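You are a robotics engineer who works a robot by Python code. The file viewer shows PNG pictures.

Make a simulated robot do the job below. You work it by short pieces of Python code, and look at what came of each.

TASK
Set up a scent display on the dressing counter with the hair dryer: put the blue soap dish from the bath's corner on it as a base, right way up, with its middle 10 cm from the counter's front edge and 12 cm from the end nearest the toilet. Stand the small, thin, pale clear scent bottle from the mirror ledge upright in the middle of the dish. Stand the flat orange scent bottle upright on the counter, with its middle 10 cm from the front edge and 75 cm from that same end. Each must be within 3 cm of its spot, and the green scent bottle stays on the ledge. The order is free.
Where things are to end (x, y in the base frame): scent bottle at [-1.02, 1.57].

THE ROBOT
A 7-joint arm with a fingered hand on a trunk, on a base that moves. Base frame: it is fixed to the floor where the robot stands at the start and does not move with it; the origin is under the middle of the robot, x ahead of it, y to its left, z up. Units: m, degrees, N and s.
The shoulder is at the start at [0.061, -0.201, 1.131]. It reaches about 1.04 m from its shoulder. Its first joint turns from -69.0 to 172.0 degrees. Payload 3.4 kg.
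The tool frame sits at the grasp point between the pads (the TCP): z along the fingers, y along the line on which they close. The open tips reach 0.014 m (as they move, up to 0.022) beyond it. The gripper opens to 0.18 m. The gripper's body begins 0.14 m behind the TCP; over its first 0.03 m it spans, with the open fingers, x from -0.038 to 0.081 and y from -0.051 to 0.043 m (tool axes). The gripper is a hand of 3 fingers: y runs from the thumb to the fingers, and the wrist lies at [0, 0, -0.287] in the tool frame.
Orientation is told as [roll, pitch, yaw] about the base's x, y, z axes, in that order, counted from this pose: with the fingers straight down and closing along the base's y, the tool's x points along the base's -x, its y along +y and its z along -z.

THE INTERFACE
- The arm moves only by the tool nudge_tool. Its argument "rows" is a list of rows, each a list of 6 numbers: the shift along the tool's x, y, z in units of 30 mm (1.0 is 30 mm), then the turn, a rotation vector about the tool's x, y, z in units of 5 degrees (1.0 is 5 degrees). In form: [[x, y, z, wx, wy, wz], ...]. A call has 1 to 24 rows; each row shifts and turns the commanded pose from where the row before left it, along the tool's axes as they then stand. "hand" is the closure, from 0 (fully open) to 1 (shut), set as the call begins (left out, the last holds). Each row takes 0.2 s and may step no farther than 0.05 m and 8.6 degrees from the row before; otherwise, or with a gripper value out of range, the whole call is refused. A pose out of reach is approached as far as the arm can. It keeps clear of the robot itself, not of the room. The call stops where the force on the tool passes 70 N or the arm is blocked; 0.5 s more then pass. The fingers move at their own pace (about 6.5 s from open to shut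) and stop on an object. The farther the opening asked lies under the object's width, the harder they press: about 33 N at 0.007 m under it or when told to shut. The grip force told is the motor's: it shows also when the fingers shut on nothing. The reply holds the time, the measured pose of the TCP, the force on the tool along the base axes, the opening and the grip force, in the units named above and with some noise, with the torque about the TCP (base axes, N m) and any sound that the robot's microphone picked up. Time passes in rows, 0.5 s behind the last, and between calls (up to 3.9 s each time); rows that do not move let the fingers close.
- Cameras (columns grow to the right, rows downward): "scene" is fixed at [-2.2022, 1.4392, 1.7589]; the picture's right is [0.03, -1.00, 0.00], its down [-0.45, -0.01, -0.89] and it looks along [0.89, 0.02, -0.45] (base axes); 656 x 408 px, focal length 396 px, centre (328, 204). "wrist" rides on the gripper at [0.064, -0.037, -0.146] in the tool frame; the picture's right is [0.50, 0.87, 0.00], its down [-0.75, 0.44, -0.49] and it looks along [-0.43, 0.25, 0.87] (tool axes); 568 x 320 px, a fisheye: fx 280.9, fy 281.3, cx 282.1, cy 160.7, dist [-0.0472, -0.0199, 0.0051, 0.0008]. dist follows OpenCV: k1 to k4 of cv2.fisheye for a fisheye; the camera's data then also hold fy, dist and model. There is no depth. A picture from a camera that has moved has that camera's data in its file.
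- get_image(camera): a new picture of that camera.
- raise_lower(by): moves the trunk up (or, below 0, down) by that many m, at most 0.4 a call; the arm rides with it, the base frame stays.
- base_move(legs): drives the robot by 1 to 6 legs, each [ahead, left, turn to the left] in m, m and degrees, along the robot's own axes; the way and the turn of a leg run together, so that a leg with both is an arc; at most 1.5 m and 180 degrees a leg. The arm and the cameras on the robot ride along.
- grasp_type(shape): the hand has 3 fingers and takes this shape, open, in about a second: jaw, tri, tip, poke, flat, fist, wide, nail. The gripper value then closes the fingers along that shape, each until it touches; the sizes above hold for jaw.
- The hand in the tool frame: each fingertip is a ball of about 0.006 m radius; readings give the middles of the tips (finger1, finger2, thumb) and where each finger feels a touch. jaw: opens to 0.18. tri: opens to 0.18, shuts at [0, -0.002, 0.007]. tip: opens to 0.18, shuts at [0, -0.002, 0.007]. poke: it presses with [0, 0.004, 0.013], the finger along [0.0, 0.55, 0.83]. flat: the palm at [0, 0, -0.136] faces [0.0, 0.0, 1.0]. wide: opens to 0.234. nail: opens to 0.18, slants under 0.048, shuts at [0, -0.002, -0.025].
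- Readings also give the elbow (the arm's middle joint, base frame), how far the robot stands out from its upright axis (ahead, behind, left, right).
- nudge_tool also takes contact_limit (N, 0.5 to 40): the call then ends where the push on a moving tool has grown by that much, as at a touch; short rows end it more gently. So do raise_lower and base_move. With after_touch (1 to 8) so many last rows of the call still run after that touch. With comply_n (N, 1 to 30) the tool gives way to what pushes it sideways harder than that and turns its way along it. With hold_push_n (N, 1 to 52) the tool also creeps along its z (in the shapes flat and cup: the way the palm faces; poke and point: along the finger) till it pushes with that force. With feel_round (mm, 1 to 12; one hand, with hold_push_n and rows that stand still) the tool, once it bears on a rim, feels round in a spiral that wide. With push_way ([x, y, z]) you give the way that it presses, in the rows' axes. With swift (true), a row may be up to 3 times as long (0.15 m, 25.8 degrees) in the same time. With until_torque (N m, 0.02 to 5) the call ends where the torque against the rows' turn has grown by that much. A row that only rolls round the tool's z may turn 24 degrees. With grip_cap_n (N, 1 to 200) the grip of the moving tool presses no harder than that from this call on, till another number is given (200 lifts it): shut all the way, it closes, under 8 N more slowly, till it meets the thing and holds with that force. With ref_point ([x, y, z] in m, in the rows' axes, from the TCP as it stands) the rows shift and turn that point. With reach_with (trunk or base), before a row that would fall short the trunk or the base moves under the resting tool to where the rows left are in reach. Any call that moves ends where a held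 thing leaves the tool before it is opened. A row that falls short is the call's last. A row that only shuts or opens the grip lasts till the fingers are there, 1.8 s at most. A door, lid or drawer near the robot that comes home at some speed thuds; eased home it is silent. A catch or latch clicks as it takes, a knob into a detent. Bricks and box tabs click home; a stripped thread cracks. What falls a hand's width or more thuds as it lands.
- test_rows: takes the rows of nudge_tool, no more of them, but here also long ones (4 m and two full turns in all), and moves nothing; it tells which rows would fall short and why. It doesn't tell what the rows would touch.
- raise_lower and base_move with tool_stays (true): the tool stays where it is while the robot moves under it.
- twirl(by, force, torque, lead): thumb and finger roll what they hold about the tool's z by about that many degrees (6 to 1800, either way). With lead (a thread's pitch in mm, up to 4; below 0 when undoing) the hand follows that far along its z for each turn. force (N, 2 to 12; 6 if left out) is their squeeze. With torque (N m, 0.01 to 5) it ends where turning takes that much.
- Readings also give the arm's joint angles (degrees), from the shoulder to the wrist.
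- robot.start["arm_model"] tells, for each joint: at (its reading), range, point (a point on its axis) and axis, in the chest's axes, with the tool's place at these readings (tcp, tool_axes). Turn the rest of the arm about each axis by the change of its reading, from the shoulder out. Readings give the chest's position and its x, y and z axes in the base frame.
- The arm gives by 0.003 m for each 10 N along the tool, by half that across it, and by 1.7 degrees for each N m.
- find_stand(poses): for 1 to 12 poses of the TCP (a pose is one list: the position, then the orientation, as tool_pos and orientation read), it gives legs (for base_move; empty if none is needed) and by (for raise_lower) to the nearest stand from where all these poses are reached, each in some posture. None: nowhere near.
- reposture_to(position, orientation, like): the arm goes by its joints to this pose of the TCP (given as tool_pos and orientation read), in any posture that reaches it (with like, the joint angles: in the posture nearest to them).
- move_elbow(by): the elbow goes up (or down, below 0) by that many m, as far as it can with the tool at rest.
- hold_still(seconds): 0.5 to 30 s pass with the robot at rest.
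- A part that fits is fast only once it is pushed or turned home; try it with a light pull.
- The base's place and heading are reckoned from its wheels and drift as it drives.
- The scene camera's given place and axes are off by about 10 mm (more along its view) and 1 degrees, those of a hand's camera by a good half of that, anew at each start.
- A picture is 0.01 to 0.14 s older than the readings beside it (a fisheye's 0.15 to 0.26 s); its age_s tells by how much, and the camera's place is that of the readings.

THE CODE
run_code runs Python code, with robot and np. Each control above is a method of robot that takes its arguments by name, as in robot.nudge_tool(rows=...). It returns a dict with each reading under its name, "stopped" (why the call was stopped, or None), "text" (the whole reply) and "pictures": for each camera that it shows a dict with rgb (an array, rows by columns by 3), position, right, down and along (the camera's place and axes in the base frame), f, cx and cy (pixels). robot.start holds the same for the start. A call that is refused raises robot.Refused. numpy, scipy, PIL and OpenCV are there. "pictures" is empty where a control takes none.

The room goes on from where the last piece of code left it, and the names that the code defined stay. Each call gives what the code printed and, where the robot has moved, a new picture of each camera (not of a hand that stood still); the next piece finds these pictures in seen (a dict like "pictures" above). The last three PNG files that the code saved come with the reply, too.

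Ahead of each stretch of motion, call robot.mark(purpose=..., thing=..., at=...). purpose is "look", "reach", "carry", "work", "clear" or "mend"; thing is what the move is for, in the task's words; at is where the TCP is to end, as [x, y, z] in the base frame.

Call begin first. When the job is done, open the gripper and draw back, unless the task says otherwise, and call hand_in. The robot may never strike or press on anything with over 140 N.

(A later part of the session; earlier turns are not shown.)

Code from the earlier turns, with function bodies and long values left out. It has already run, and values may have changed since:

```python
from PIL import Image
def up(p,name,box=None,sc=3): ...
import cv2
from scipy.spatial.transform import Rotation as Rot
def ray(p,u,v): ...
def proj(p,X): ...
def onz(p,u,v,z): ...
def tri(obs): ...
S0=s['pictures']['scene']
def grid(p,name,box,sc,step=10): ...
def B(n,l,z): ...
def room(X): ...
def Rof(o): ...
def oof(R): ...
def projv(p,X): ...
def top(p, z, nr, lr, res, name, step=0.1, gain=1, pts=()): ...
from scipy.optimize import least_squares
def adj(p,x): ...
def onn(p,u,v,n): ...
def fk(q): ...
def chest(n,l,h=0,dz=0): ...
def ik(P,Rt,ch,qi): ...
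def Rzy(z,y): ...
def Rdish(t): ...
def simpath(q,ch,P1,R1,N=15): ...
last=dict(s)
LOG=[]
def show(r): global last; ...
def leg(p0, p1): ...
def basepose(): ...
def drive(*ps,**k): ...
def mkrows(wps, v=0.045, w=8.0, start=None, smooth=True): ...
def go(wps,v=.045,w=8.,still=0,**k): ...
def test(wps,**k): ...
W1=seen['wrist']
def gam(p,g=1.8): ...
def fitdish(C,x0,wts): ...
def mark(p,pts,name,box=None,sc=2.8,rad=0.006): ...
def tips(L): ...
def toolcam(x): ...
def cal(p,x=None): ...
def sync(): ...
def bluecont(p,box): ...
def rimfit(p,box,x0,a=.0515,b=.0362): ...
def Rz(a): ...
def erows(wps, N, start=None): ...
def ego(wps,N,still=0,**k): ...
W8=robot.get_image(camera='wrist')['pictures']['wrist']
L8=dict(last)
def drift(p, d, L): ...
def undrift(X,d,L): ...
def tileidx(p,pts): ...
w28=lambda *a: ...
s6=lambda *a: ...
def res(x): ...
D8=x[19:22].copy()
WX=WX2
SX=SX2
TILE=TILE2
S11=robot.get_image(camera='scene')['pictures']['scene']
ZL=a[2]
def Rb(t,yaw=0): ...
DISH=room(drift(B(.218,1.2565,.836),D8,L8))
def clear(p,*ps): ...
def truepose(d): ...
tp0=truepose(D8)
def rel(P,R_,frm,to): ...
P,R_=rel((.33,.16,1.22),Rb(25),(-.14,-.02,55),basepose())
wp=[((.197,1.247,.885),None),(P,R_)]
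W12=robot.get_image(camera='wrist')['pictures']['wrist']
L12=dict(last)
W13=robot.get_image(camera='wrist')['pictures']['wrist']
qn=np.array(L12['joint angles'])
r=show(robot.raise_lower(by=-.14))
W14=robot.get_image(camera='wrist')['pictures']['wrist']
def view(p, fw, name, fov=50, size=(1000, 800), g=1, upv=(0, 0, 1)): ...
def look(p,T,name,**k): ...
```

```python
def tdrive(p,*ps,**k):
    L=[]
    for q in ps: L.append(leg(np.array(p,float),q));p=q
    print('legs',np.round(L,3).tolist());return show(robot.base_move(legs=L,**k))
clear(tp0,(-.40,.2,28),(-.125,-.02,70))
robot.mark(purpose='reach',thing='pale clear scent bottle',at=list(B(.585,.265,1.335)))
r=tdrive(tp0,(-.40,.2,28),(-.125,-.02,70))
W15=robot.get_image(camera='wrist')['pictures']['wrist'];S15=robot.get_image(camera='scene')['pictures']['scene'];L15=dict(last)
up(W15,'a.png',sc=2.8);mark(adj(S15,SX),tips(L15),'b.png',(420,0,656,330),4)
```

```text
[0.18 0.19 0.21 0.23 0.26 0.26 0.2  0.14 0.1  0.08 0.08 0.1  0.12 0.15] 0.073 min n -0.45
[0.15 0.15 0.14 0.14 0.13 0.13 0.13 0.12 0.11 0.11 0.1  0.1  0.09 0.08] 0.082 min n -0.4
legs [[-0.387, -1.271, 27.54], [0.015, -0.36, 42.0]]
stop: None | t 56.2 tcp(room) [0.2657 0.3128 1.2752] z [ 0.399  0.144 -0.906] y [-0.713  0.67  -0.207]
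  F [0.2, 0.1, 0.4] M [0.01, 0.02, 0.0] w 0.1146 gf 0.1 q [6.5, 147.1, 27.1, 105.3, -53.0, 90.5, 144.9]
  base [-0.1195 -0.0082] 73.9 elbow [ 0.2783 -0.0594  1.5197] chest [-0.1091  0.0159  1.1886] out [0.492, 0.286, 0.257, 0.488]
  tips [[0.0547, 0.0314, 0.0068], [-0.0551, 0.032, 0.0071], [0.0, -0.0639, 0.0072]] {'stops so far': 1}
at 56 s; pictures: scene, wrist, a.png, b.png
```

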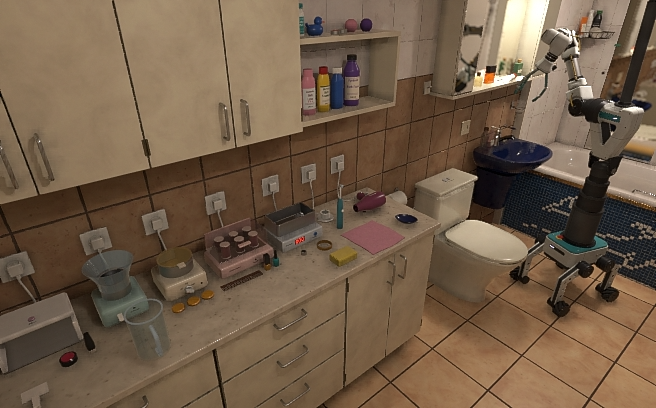

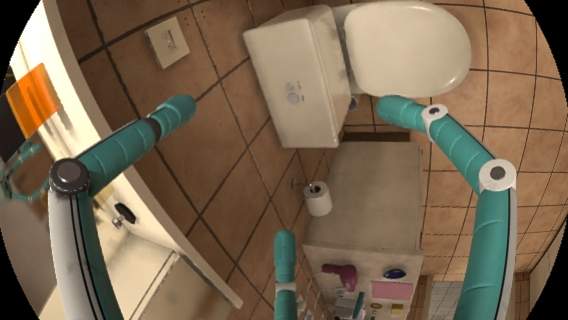

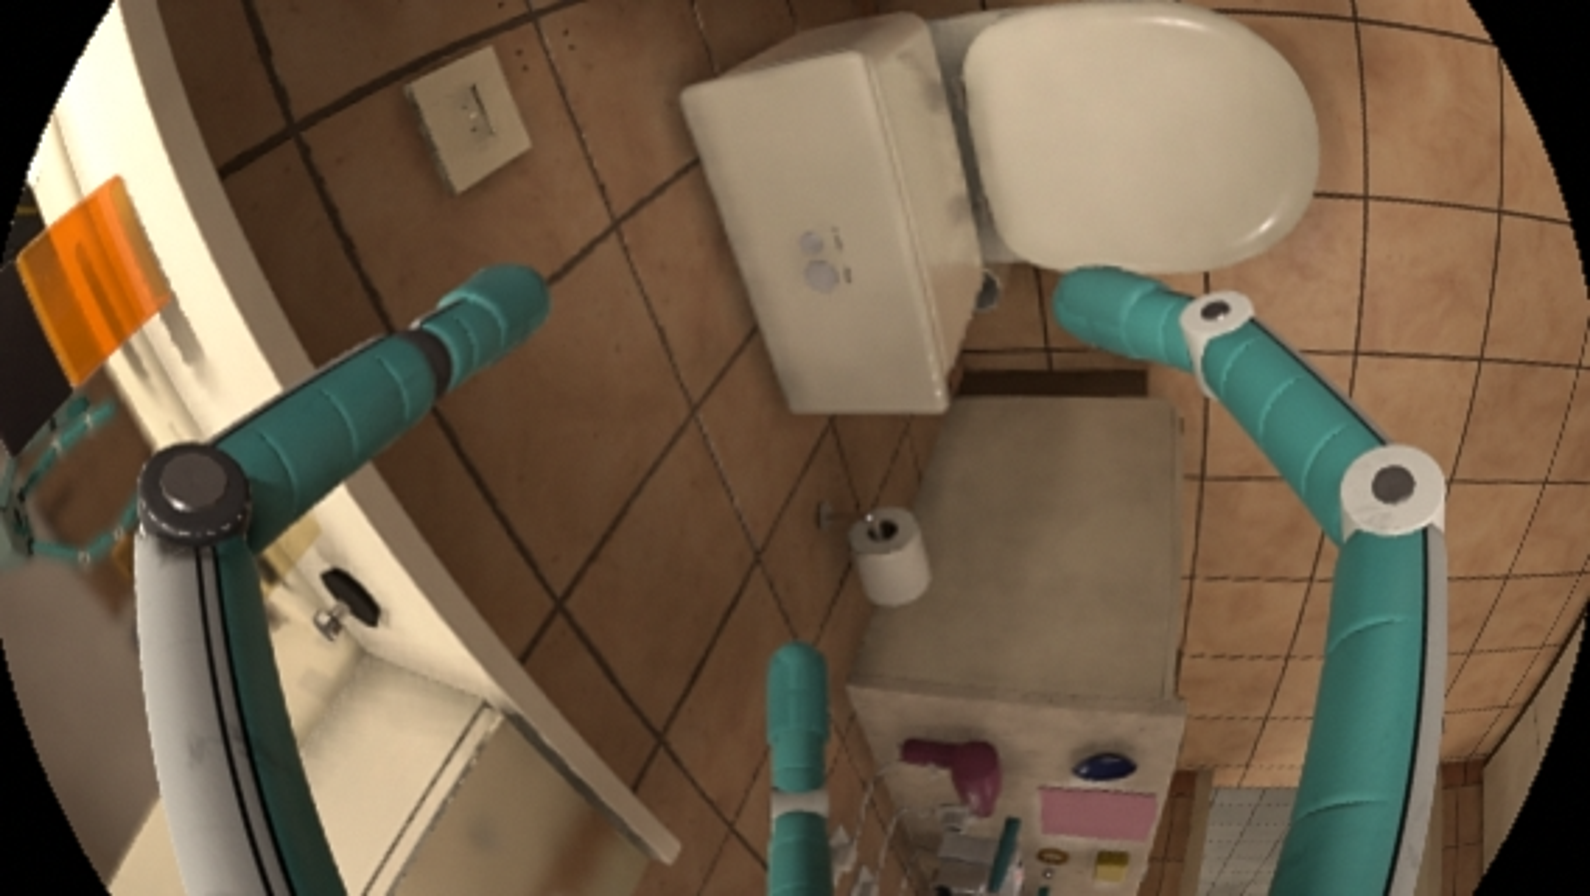

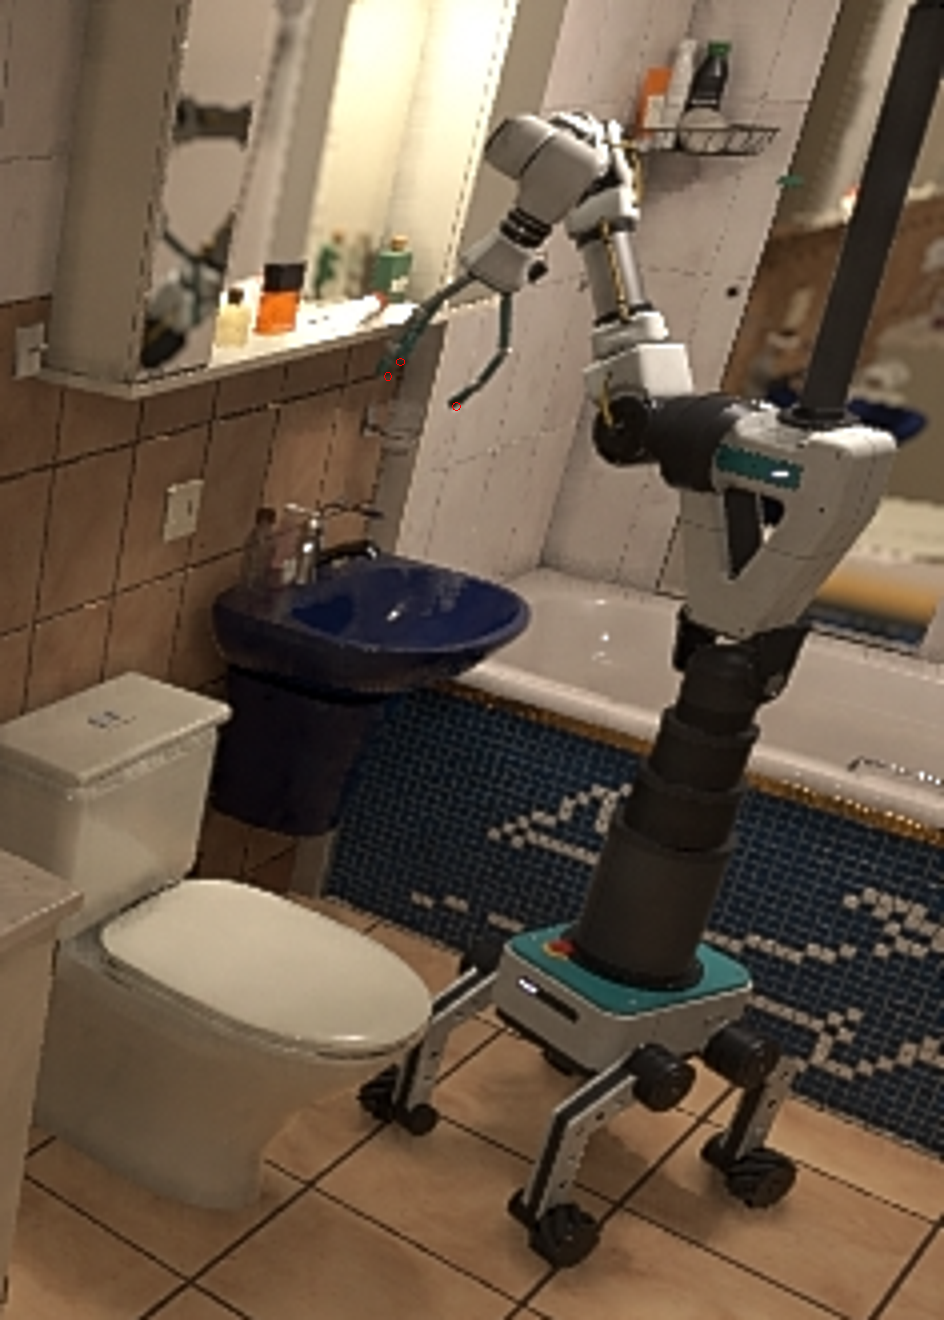

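```python
def locate(p,L,pts,extra=()):
    T=tileidx(p,pts);Q=Rot.from_euler('z',TILE[3]).as_matrix()
    def res(d):
        P=drift(cal(p),d,L);r=[]
        for uv,i,j in T: r+=list(proj(P,Q@[TILE[0]+TILE[2]*i,TILE[1]+TILE[2]*j,0])-uv)
        for uv,X in extra: r+=list(proj(P,B(*X))-uv)
        return r
    f=least_squares(res,np.zeros(3));print('drift',f.x[:2],np.degrees(f.x[2]),f.fun.round(1));return f.x
D15=locate(W15,L15,[w28(*a) for a in [(1365,197),(1500,211),(1357,358),(1485,365),(1355,14),(1196,578)]],[(w28(1104,765),DISH)])
P15=drift(cal(W15),D15,L15)
top(P15,0,(-1.8,.4),(-.2,3.6),.003,'a.png',.2)
V15=look(P15,(.58,.25,1.30),'b.png',fov=70,size=(1400,700))
top(P15,ZL,(.4,.7),(-.1,.65),.0005,'c.png',.05)
print(room(drift(np.array(L15['tool_pos']),D15,L15)),room(undrift(B(.585,.265,1.335),D15,L15)))
```

```text
-1.15 2.01 | -2.15 1.93 | -1.25 3.04 | -2.28 2.96 | -1.07 0.98 | -0.42 5.08 | 
drift [-0.0047 -0.0133] -4.508666929233825 [ 0.4  0.   0.2  0.1 -0.3 -1.7 -1.3 -2.1  0.3  1.8 -1.  -0.2  0.6  1.3]
[0.285  0.2682 1.2752] [0.565  0.3332 1.335 ]
at 56 s; pictures: a.png, b.png, c.png
```

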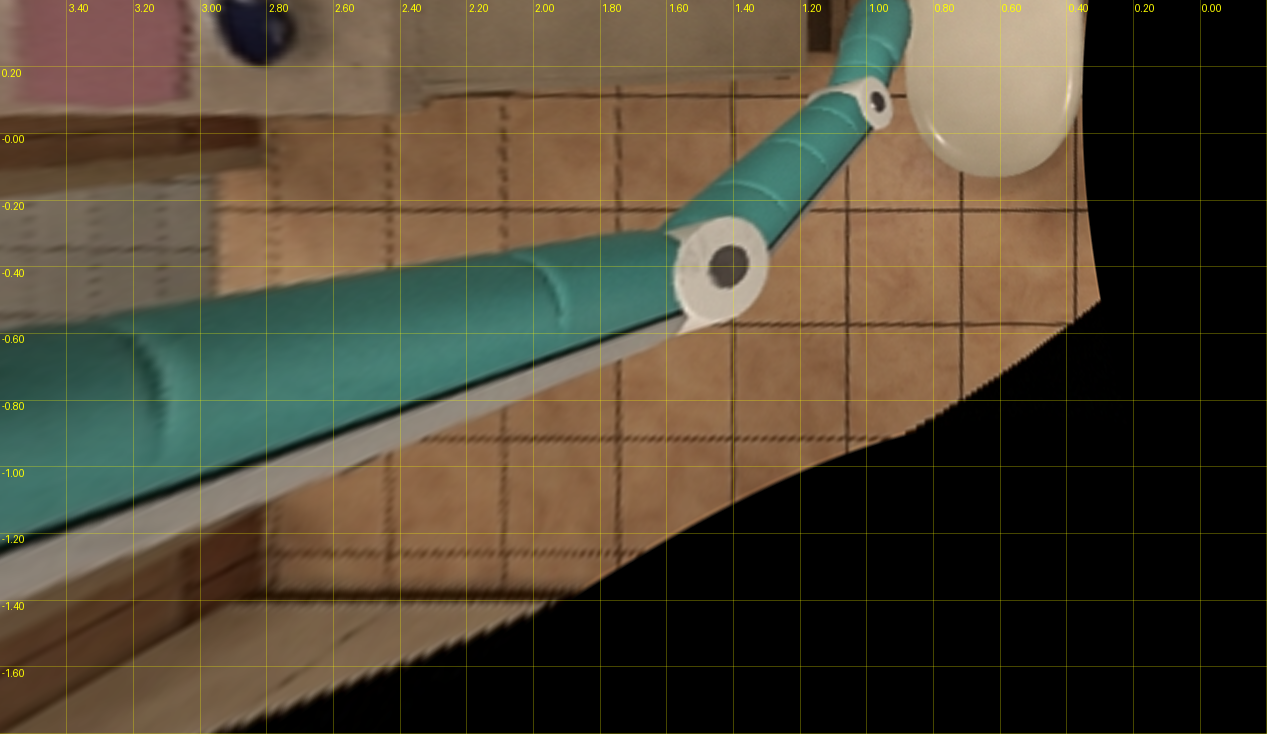

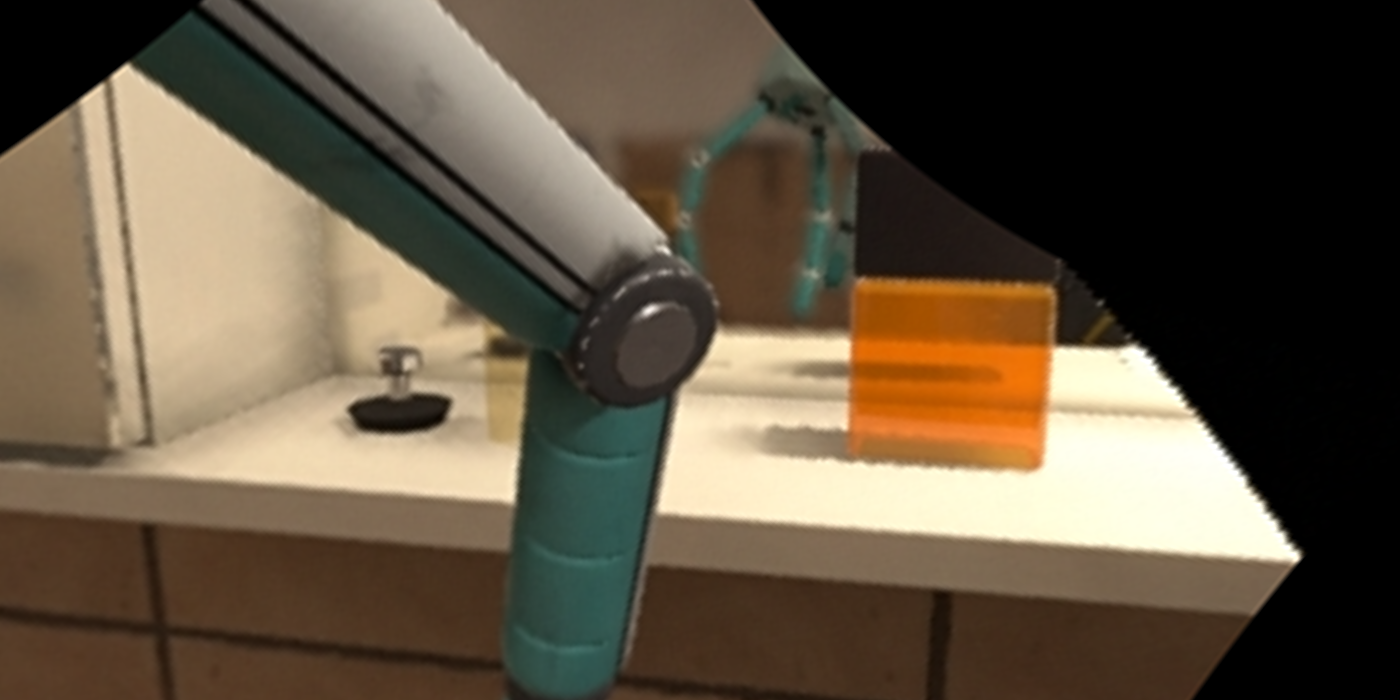

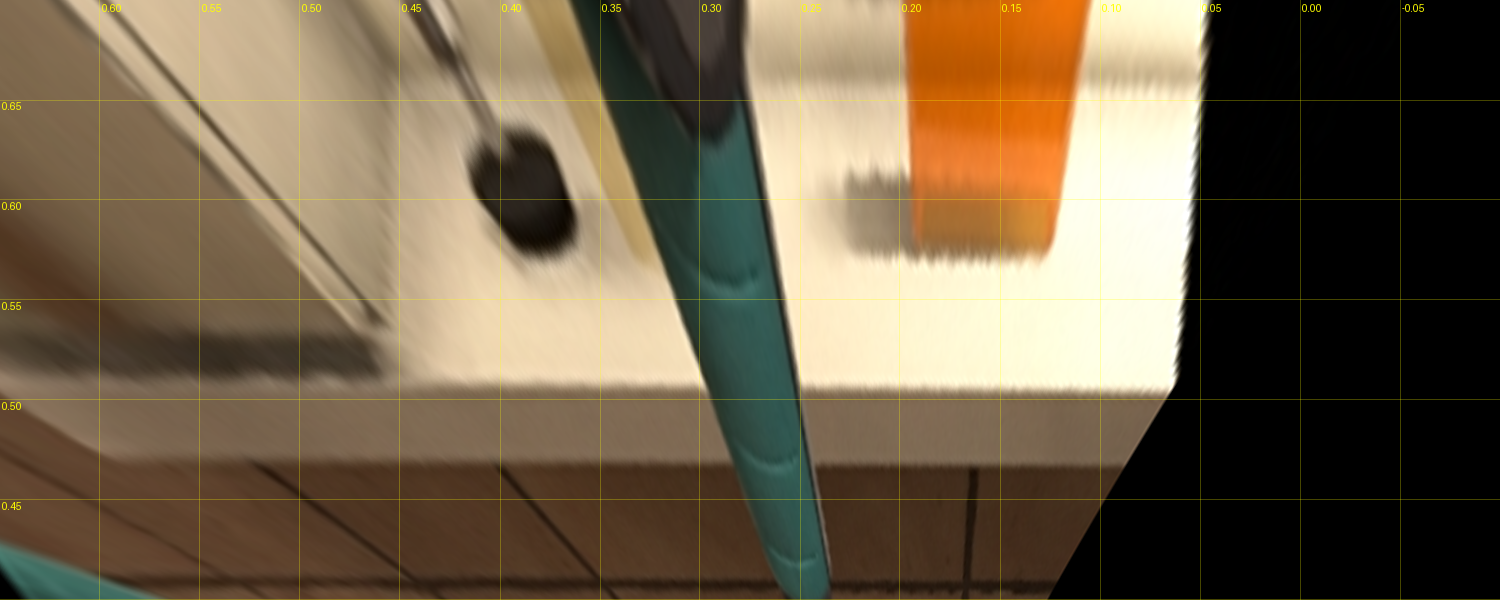

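```python
DR=(D15,L15)
def O(P,R_=None):
    return room(undrift(B(*P),*DR)),(None if R_ is None else Rz(-np.degrees(DR[0][2]))@R_)
def TC(p): return drift(cal(p),*DR)
def tnow():
    R_=Rz(np.degrees(DR[0][2]))@Rof(last['orientation']);P=room(drift(np.array(last['tool_pos']),*DR));print('true tcp',P,'z',room(R_[:,2]).round(3));return P,R_
def pix(P,R_,X): return proj(toolcam(WX),R_.T@(B(*X)-B(*P))).round(0)
for P,R_ in [((.47,.29,1.39),Rb(28)),((.48,.27,1.37),Rb(30)),((.50,.28,1.39),Rb(25)),((.46,.24,1.37),Rb(30))]:
    print(P,[pix(P,R_,X) for X in [(.58,.3,1.345),(.58,.3,1.262),(.585,.16,1.36),(.585,.16,1.262)]])
for t in (15,20,25):
    wp=[O((.48,.27,1.37),Rb(30)),O((.57,.3,1.375),Rb(t)),O((.58,.3,1.338),Rb(t))]
    print(robot.test_rows(rows=erows(wp,16))['text'])
tp=truepose(D15);print(tp)
```

```text
(0.47, 0.29, 1.39) [array([218., 156.]), array([259., 109.]), array([119.,  44.]), array([190.,   9.])]
(0.48, 0.27, 1.37) [array([229., 183.]), array([271., 129.]), array([120.,  65.]), array([197.,  21.])]
(0.5, 0.28, 1.39) [array([242., 163.]), array([278., 113.]), array([132.,  38.]), array([204.,   6.])]
(0.46, 0.24, 1.37) [array([234., 206.]), array([272., 153.]), array([131., 102.]), array([201.,  52.])]
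every row is in reach
fingertips at the last pose, as now bent (base frame): [[0.141, 0.599, 1.315], [0.167, 0.703, 1.34], [0.245, 0.625, 1.34]]
every row is in reach
fingertips at the last pose, as now bent (base frame): [[0.142, 0.6, 1.31], [0.167, 0.702, 1.343], [0.245, 0.625, 1.343]]
every row is in reach
fingertips at the last pose, as now bent (base frame): [[0.144, 0.602, 1.305], [0.166, 0.702, 1.346], [0.245, 0.624, 1.346]]
[-0.1242 -0.0215 69.3913]
at 56 s; pictures: scene, wrist
```

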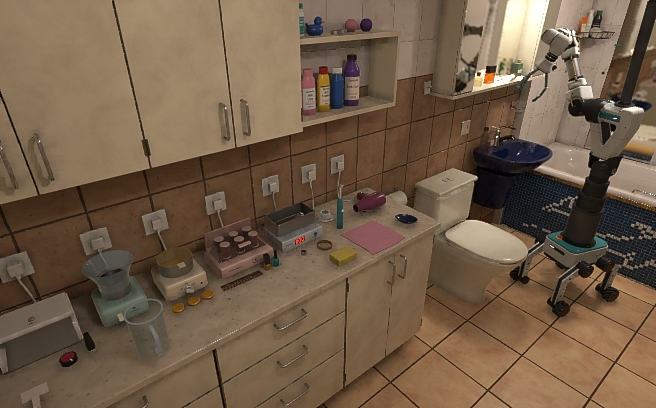

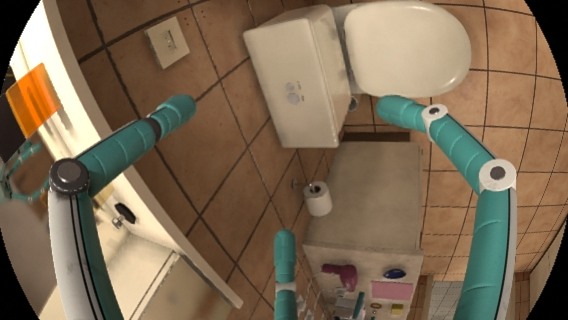

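```python
robot.mark(purpose='reach',thing='pale clear scent bottle',at=list(B(*O((.58,.3,1.338))[0])))
r=ego([O((.48,.28,1.37),Rb(28))],10,hand=.6);tnow()
def pic(): return robot.get_image(camera='wrist')['pictures']['wrist'],robot.get_image(camera='scene')['pictures']['scene'],dict(last)
W16,S16,L16=pic()
up(W16,'a.png',sc=2.8)
V16=look(TC(W16),(.58,.3,1.30),'b.png',fov=45,size=(1100,1000))
up(S16,'c.png',(430,0,600,130),7)
```

```text
stop: None | t 58.6 tcp(room) [0.4568 0.3392 1.3703] z [ 0.464  0.039 -0.885] y [-0.512  0.827 -0.232]
  F [-0.4, 0.0, 0.3] M [0.01, 0.01, 0.01] w 0.072 gf 0.0 q [-4.1, 144.6, 24.9, 70.8, -66.8, 103.4, 129.0]
  base [-0.1198 -0.0081] 73.9 elbow [ 0.3093 -0.0082  1.5021] chest [-0.109   0.0159  1.1892] out [0.561, 0.286, 0.258, 0.503]
  tips [[0.0361, 0.0209, 0.008], [-0.0373, 0.021, 0.0066], [0.0001, -0.0418, 0.0073]] {"joints allow a turn about the tool's z of": [40.0, -300.0], 'stops so far': 1}
true tcp [0.4776 0.2795 1.3703] z [ 0.466  0.002 -0.885]
at 59 s; pictures: scene, wrist, a.png, b.png, c.png
```

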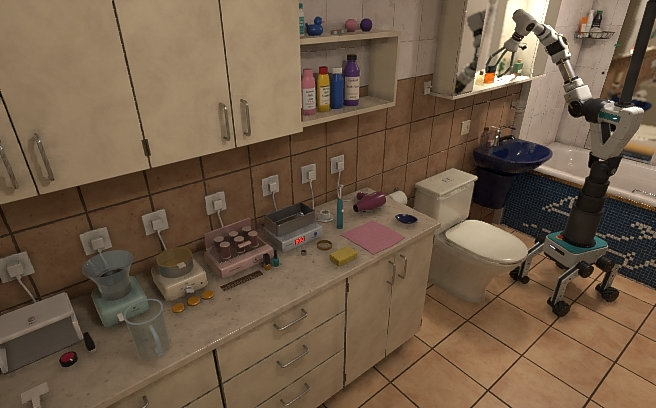

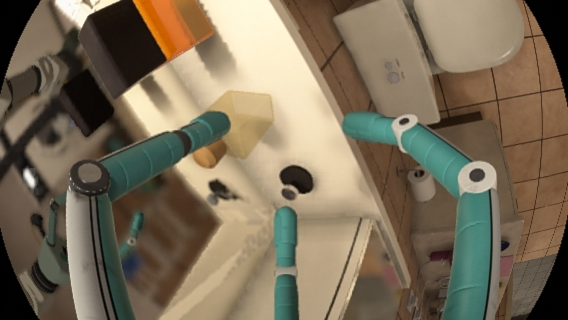

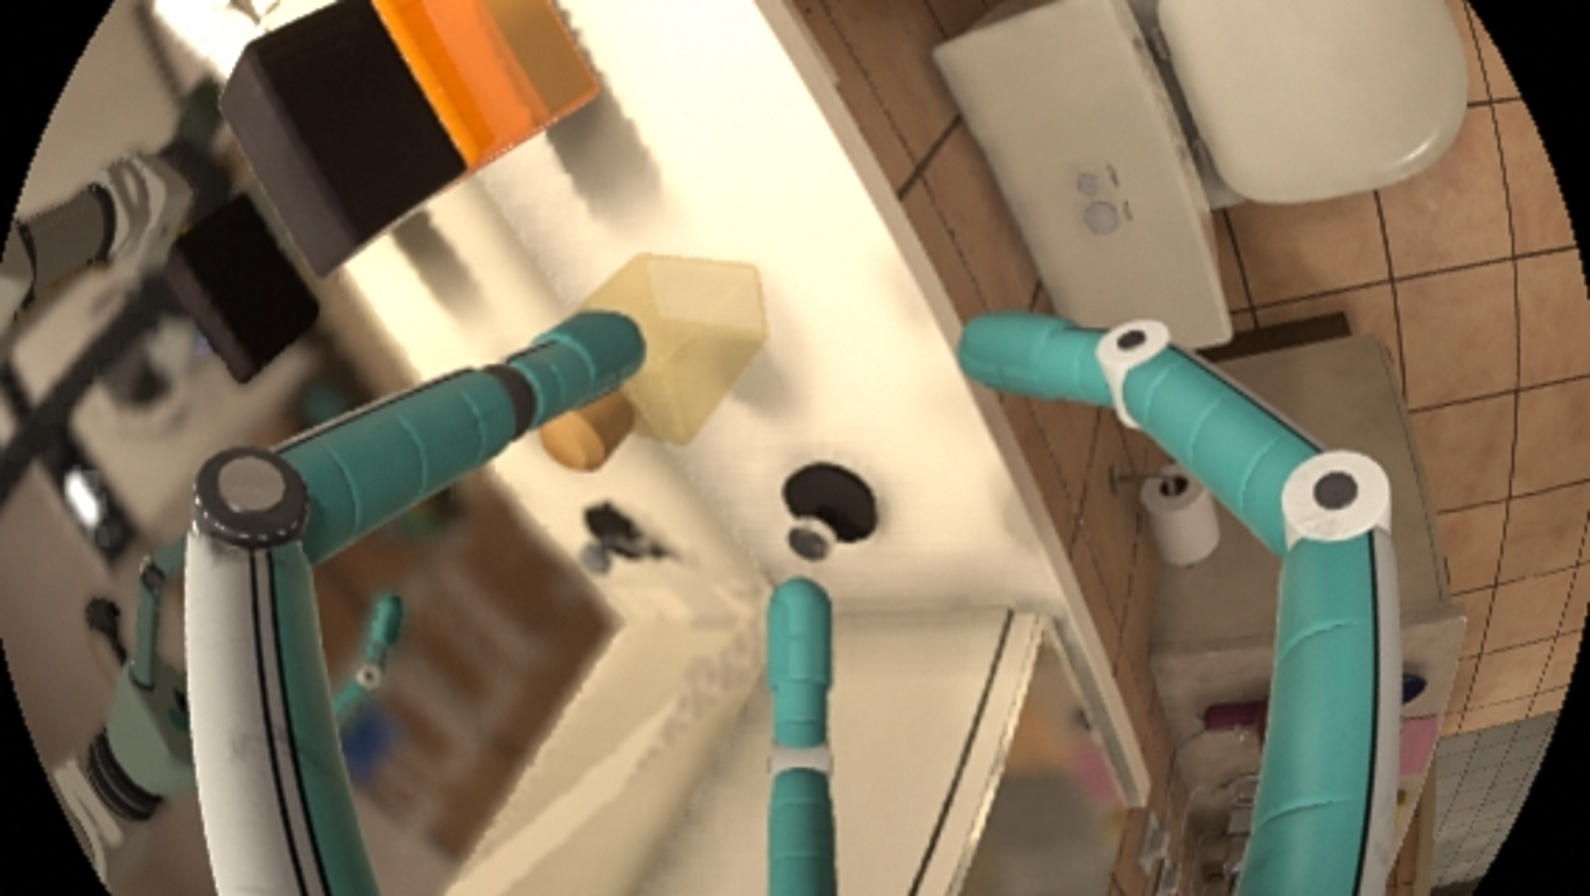

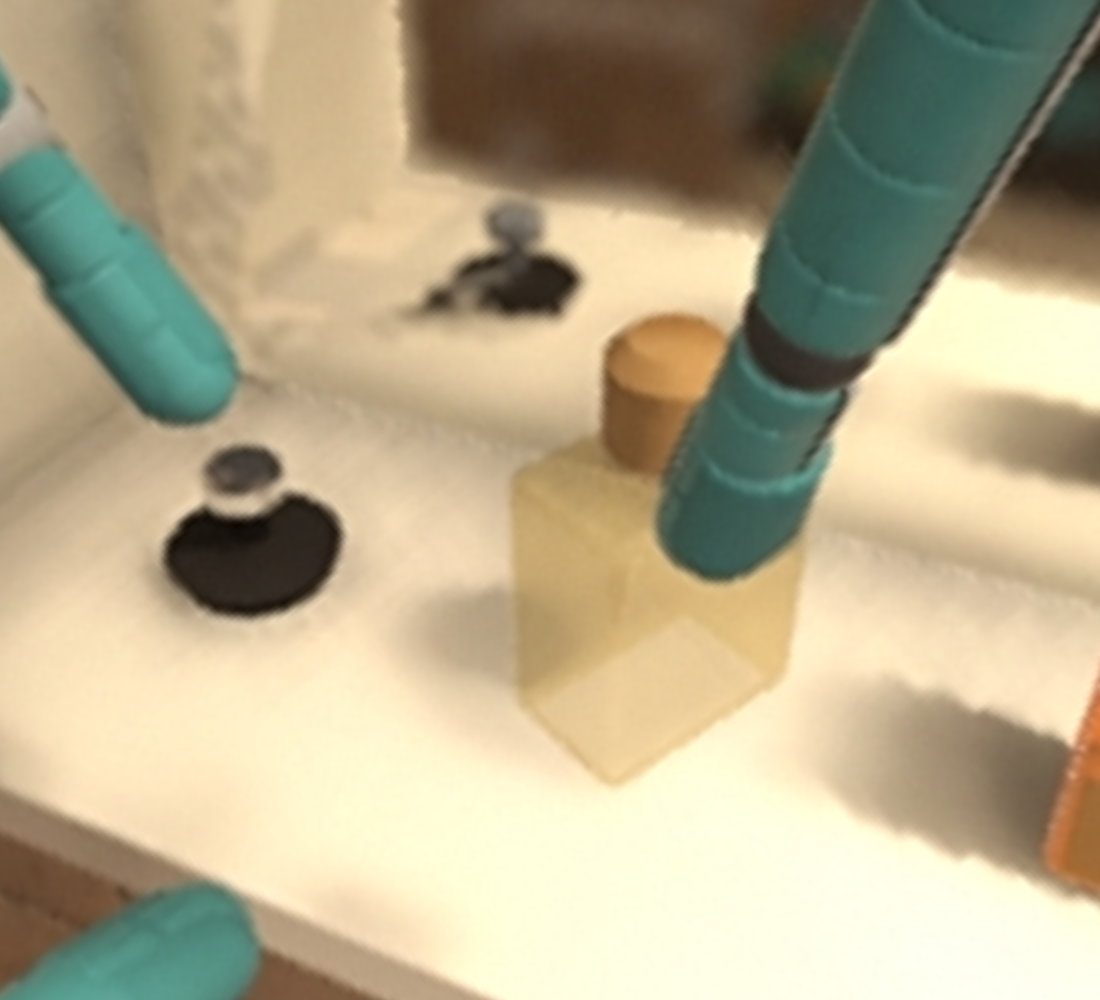

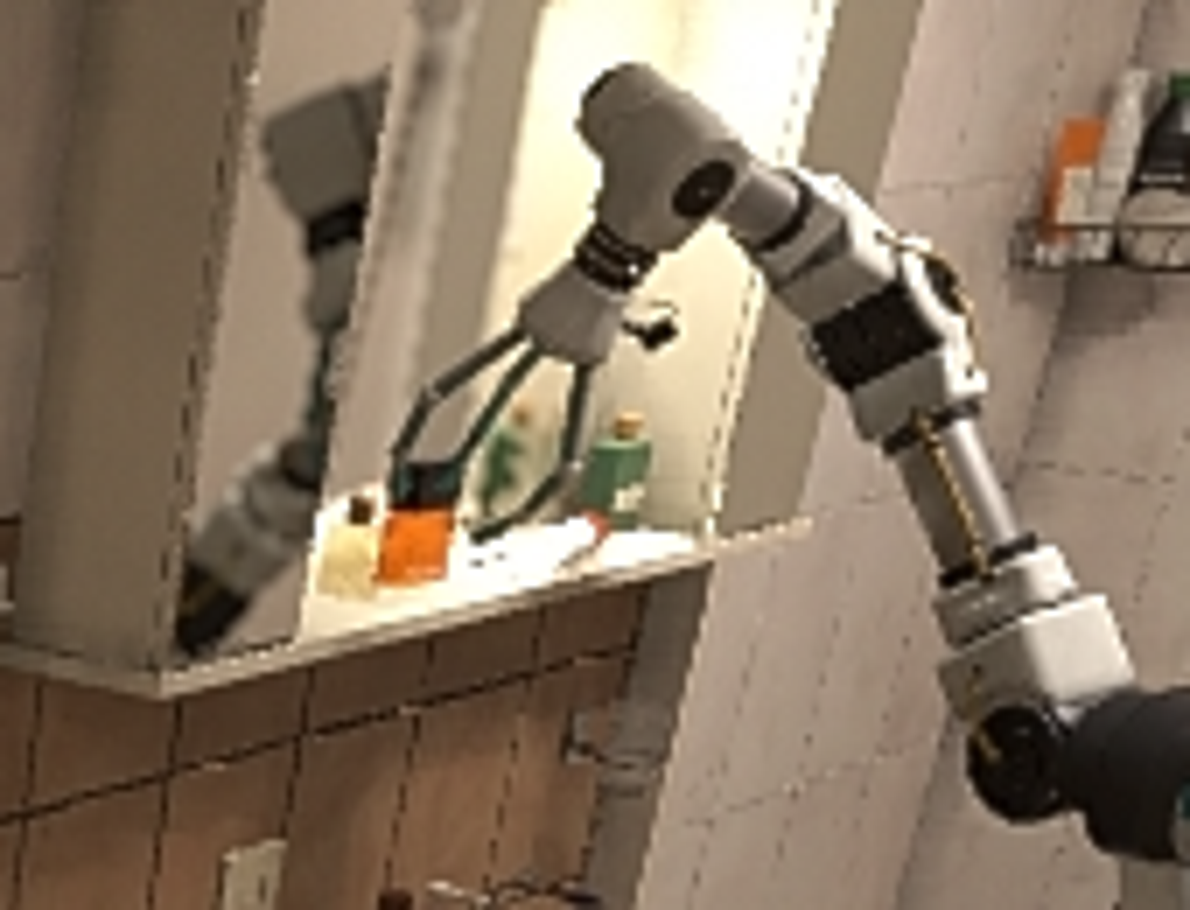

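```python
P16=TC(W16)
for nm,a,b in [('plug knob',(398,350),(243,467)),]:
    X,e=tri([(V15,*a),(V16,*b)]);print(nm,room(X),e)
for nm,a,b in [('or BL',(850,458),(600,92)),('or midL',(853,279),(470,172)),('or topL',(858,152),(352,250))]:
    X,e=tri([(V15,*a),(P16,*w28(*b))]);print(nm,room(X),e)
X,e=tri([(V15,490,441),(V16,520,703)]);print('pale BL',room(X),e)
X,e=tri([(V15,150,441),(P16,*w28(1011,609))]);print('cab seam',room(X),e)
for z in (1.255,1.262,1.27):
    c=np.array([room(onz(V16,*a,z)) for a in [(520,703),(612,787),(787,680),(688,615)]]);print(z,c.mean(0),np.linalg.norm(np.roll(c,-1,0)-c,axis=1),np.degrees(np.arctan2(*(c[2]-c[1])[1::-1])))
A=np.mean([robot.get_image(camera='scene')['pictures']['scene']['rgb'].astype('f4') for i in range(6)],0).astype('u1')
grid(dict(rgb=A),'a.png',(490,48,535,88),22)
look(cal(W1),(.58,-.15,1.29),'b.png',fov=70)
top(P16,ZL,(.48,.7),(.1,.5),.0004,'c.png',.02)
```

```text
plug knob [0.5648 0.366  1.2984] [0.00018247891971407952, 0.00018247891971424974]
or BL [0.5565 0.1911 1.2684] [0.00047028723415940715, 0.00047028723415951524]
or midL [0.5559 0.192  1.3319] [0.0003751545475078544, 0.0003751545475079686]
or topL [0.5581 0.1914 1.3743] [0.0008176658379194559, 0.000817665837919589]
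pale BL [0.5466 0.3068 1.2705] [0.014045468656501005, 0.014045468656501048]
cab seam [0.5145 0.4373 1.2726] [0.00019544755076265829, 0.00019544755076278874]
1.255 [0.5791 0.2744 1.255 ] [0.0303 0.0503 0.0294 0.0482] -28.132952404157272
1.262 [0.5727 0.2723 1.262 ] [0.0293 0.0487 0.0284 0.0466] -28.132952404157255
1.27 [0.5653 0.2699 1.27  ] [0.0282 0.0468 0.0273 0.0448] -28.1329524041573
at 59 s; pictures: a.png, b.png, c.png
```

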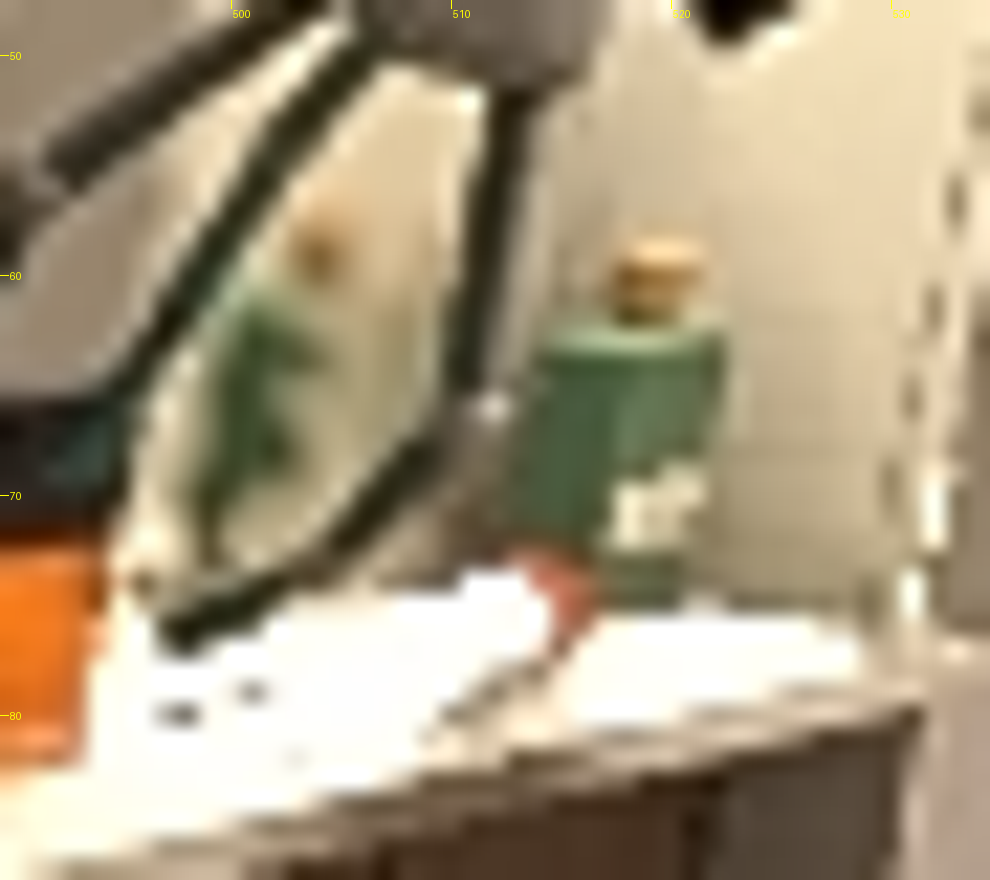

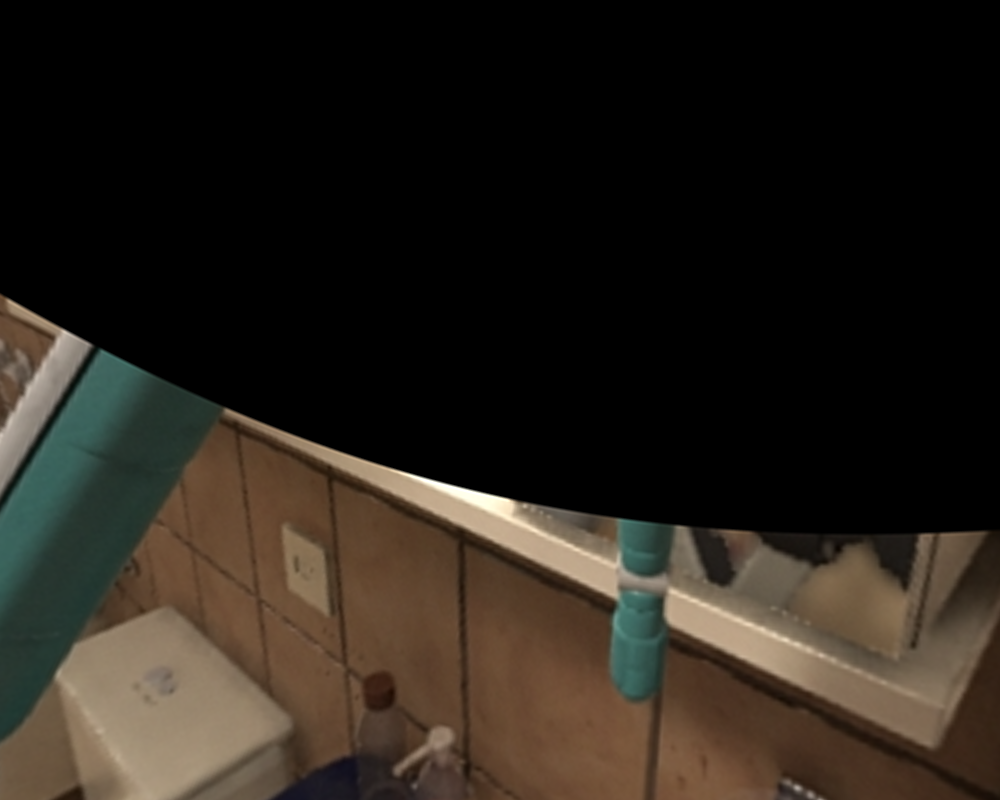

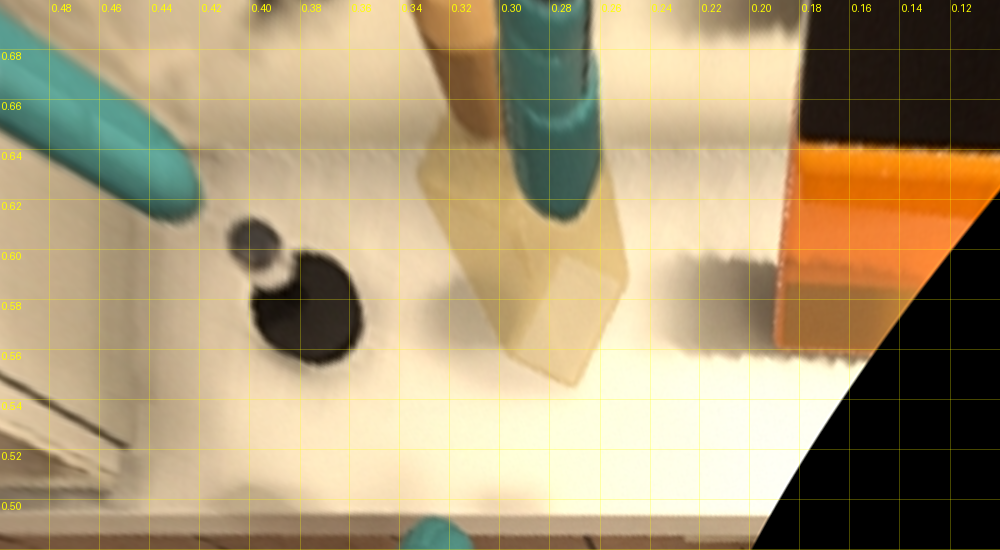

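```python
ims=[Image.fromarray(p).crop((465,58,505,95)).resize((480,444),Image.BICUBIC) for p in (S0['rgb'],S11['rgb'],S15['rgb'],LOG[-1]['pictures']['scene']['rgb'] if LOG[-1]['pictures'] else S16['rgb'],S16['rgb'],A)]
im=Image.new('RGB',(1440,888))
for i,m in enumerate(ims): im.paste(m,(480*(i%3),444*(i//3)))
im.save('a.png')
print(LOG[-1]['text'])
W17,S17,_=pic();grid(W17,'b.png',(175,75,300,185),9)
```

```text
time_s: 58.6
tool_pos: [0.1261, 0.5548, 1.3703]
orientation: [-14.7, -23.8, 78.4]
ft_force: [-0.4, 0.0, 0.3]
moment: [0.01, 0.01, 0.01]
gripper_width: 0.072
grasp_force: 0.0
shape: jaw
fingertips: [[0.0361, 0.0209, 0.008], [-0.0373, 0.021, 0.0066], [0.0001, -0.0418, 0.0073]]
joint angles: [-4.1, 144.6, 24.9, 70.8, -66.8, 103.4, 129.0]
elbow: [0.2402, 0.1951, 1.5021]
joints allow a turn about the tool's z of: [40.0, -300.0]
trunk travel left (down, up): [-0.295, 0.247]
robot x, y, heading: [-0.0857, -0.0841, 114.5]
stands out: [0.561, 0.286, 0.258, 0.503]
chest position: [-0.0931, -0.0589, 1.1892]
chest axes: [[-0.414, 0.9069, -0.0782], [-0.9098, -0.415, 0.0048], [-0.0281, 0.0732, 0.9969]]
stops so far: 1
at 59 s; pictures: a.png, b.png
```

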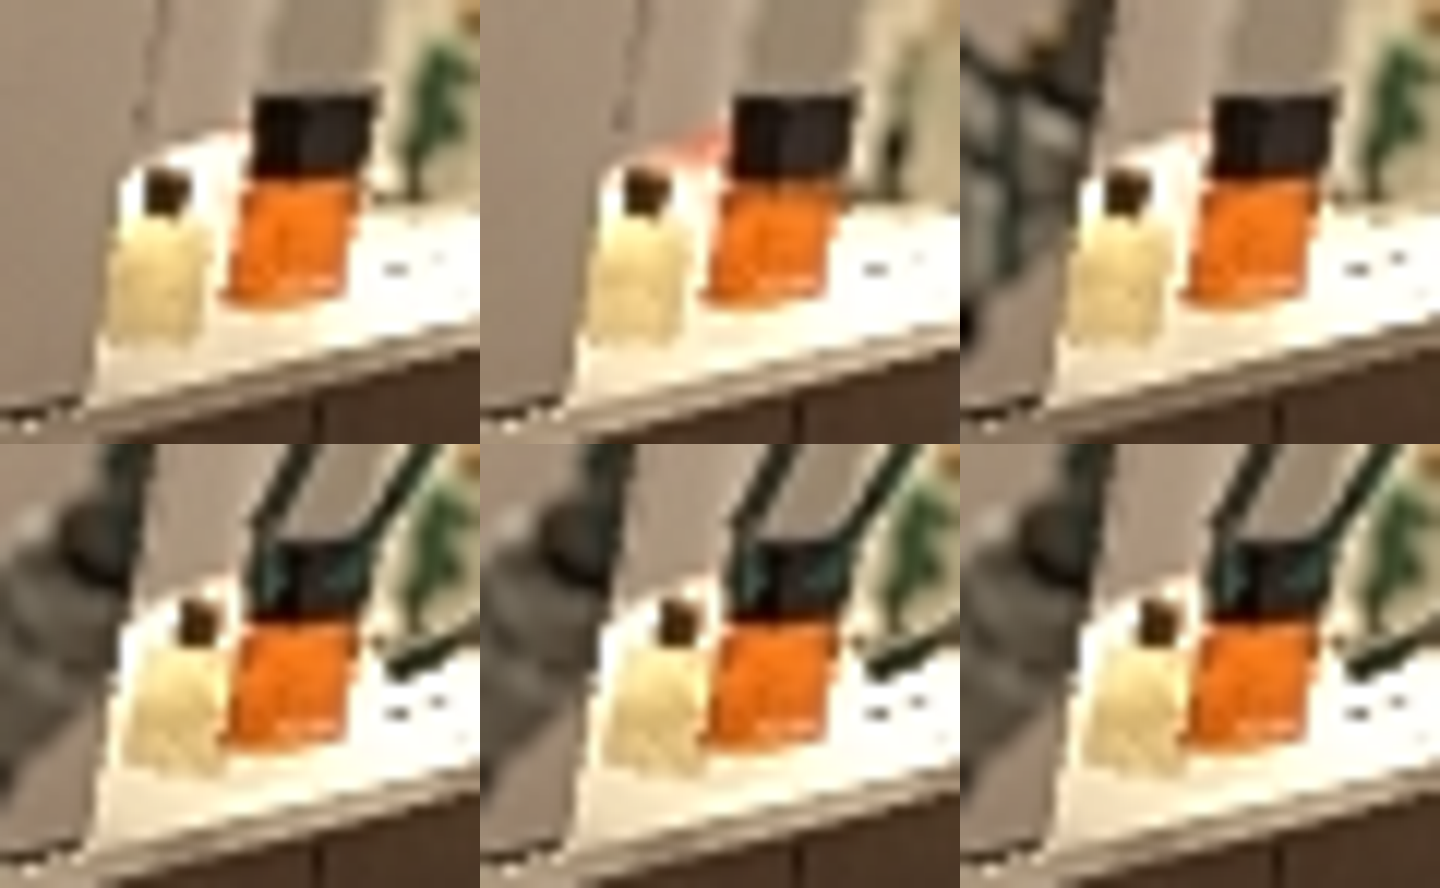

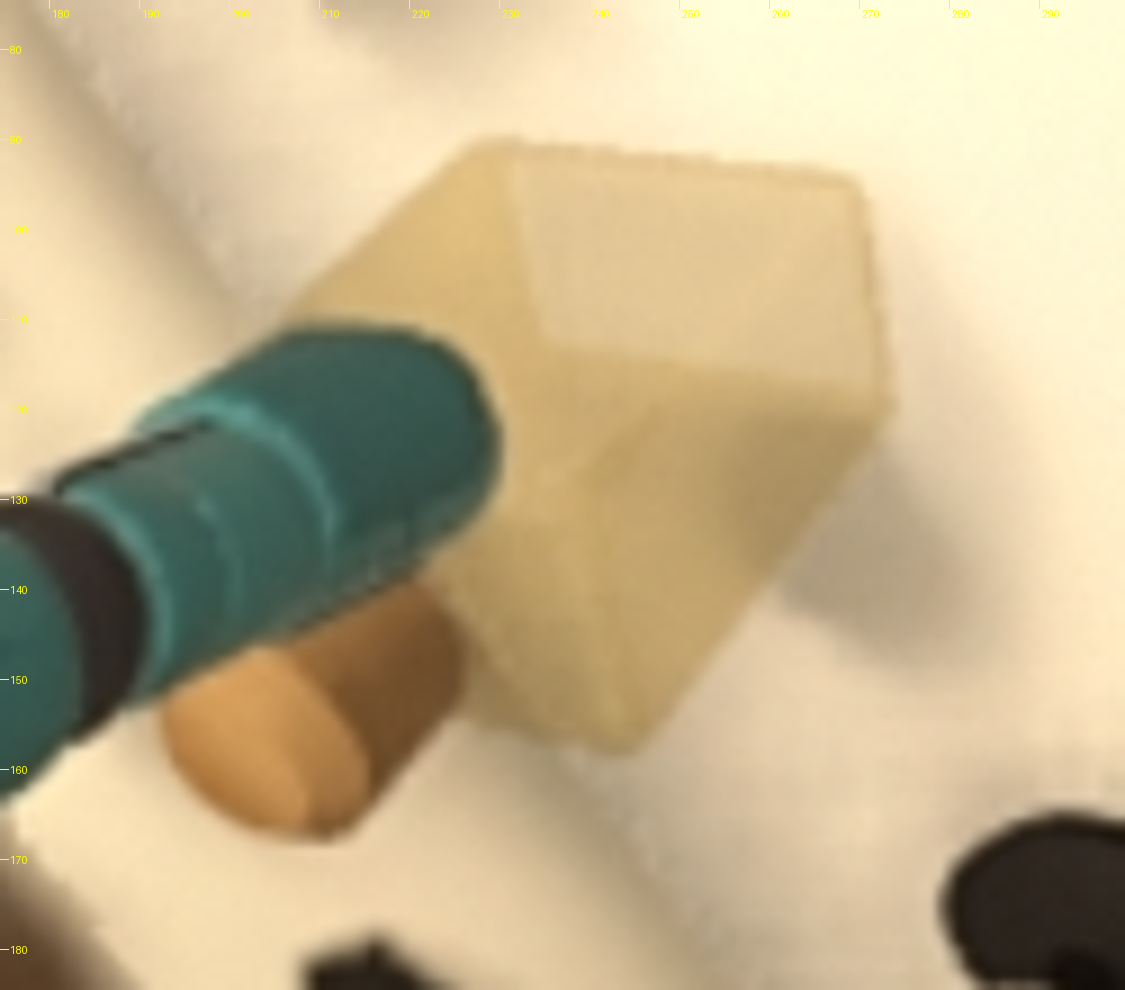

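```python
ZL=1.269
g9=lambda *a:np.array(a)/9-.5+[175,75]
P17=TC(W17)
c=np.array([room(onz(P17,*g9(*a),ZL)) for a in [(897,410),(862,176),(503,135),(545,345)]]);cen=c.mean(0);print(c,cen)
def onvert(p,uv,xy):
    o,d=ray(p,*uv);o=room(o);d=room(d);t=((np.array(xy)-o[:2])@d[:2])/(d[:2]@d[:2]);return o+d*t
print('shoulder',onvert(P17,g9(630,757),c[0,:2]))
print('cap top',onvert(V16,(672,343),cen[:2]),'cap left',onvert(V16,(603,362),cen[:2]),onvert(V16,(601,430),cen[:2]))
def ring(c,r,z,n=24): return [B(c[0]+r*np.cos(a),c[1]+r*np.sin(a),z) for a in np.linspace(0,2*np.pi,n,endpoint=False)]
mark(V16,ring(cen,.0105,1.347)+ring(cen,.0105,1.331)+[B(p[0],p[1],z) for p in c for z in (ZL,1.326)],'a.png',(450,250,900,830),2,.0004)
```

```text
[[0.5518 0.2943 1.269 ]
 [0.5391 0.2681 1.269 ]
 [0.5785 0.248  1.269 ]
 [0.5917 0.2727 1.269 ]] [0.5653 0.2708 1.269 ]
shoulder [0.5518 0.2943 1.3278]
cap top [0.5653 0.2708 1.353 ] cap left [0.561  0.2814 1.349 ] [0.561  0.2814 1.335 ]
at 59 s; pictures: a.png
```

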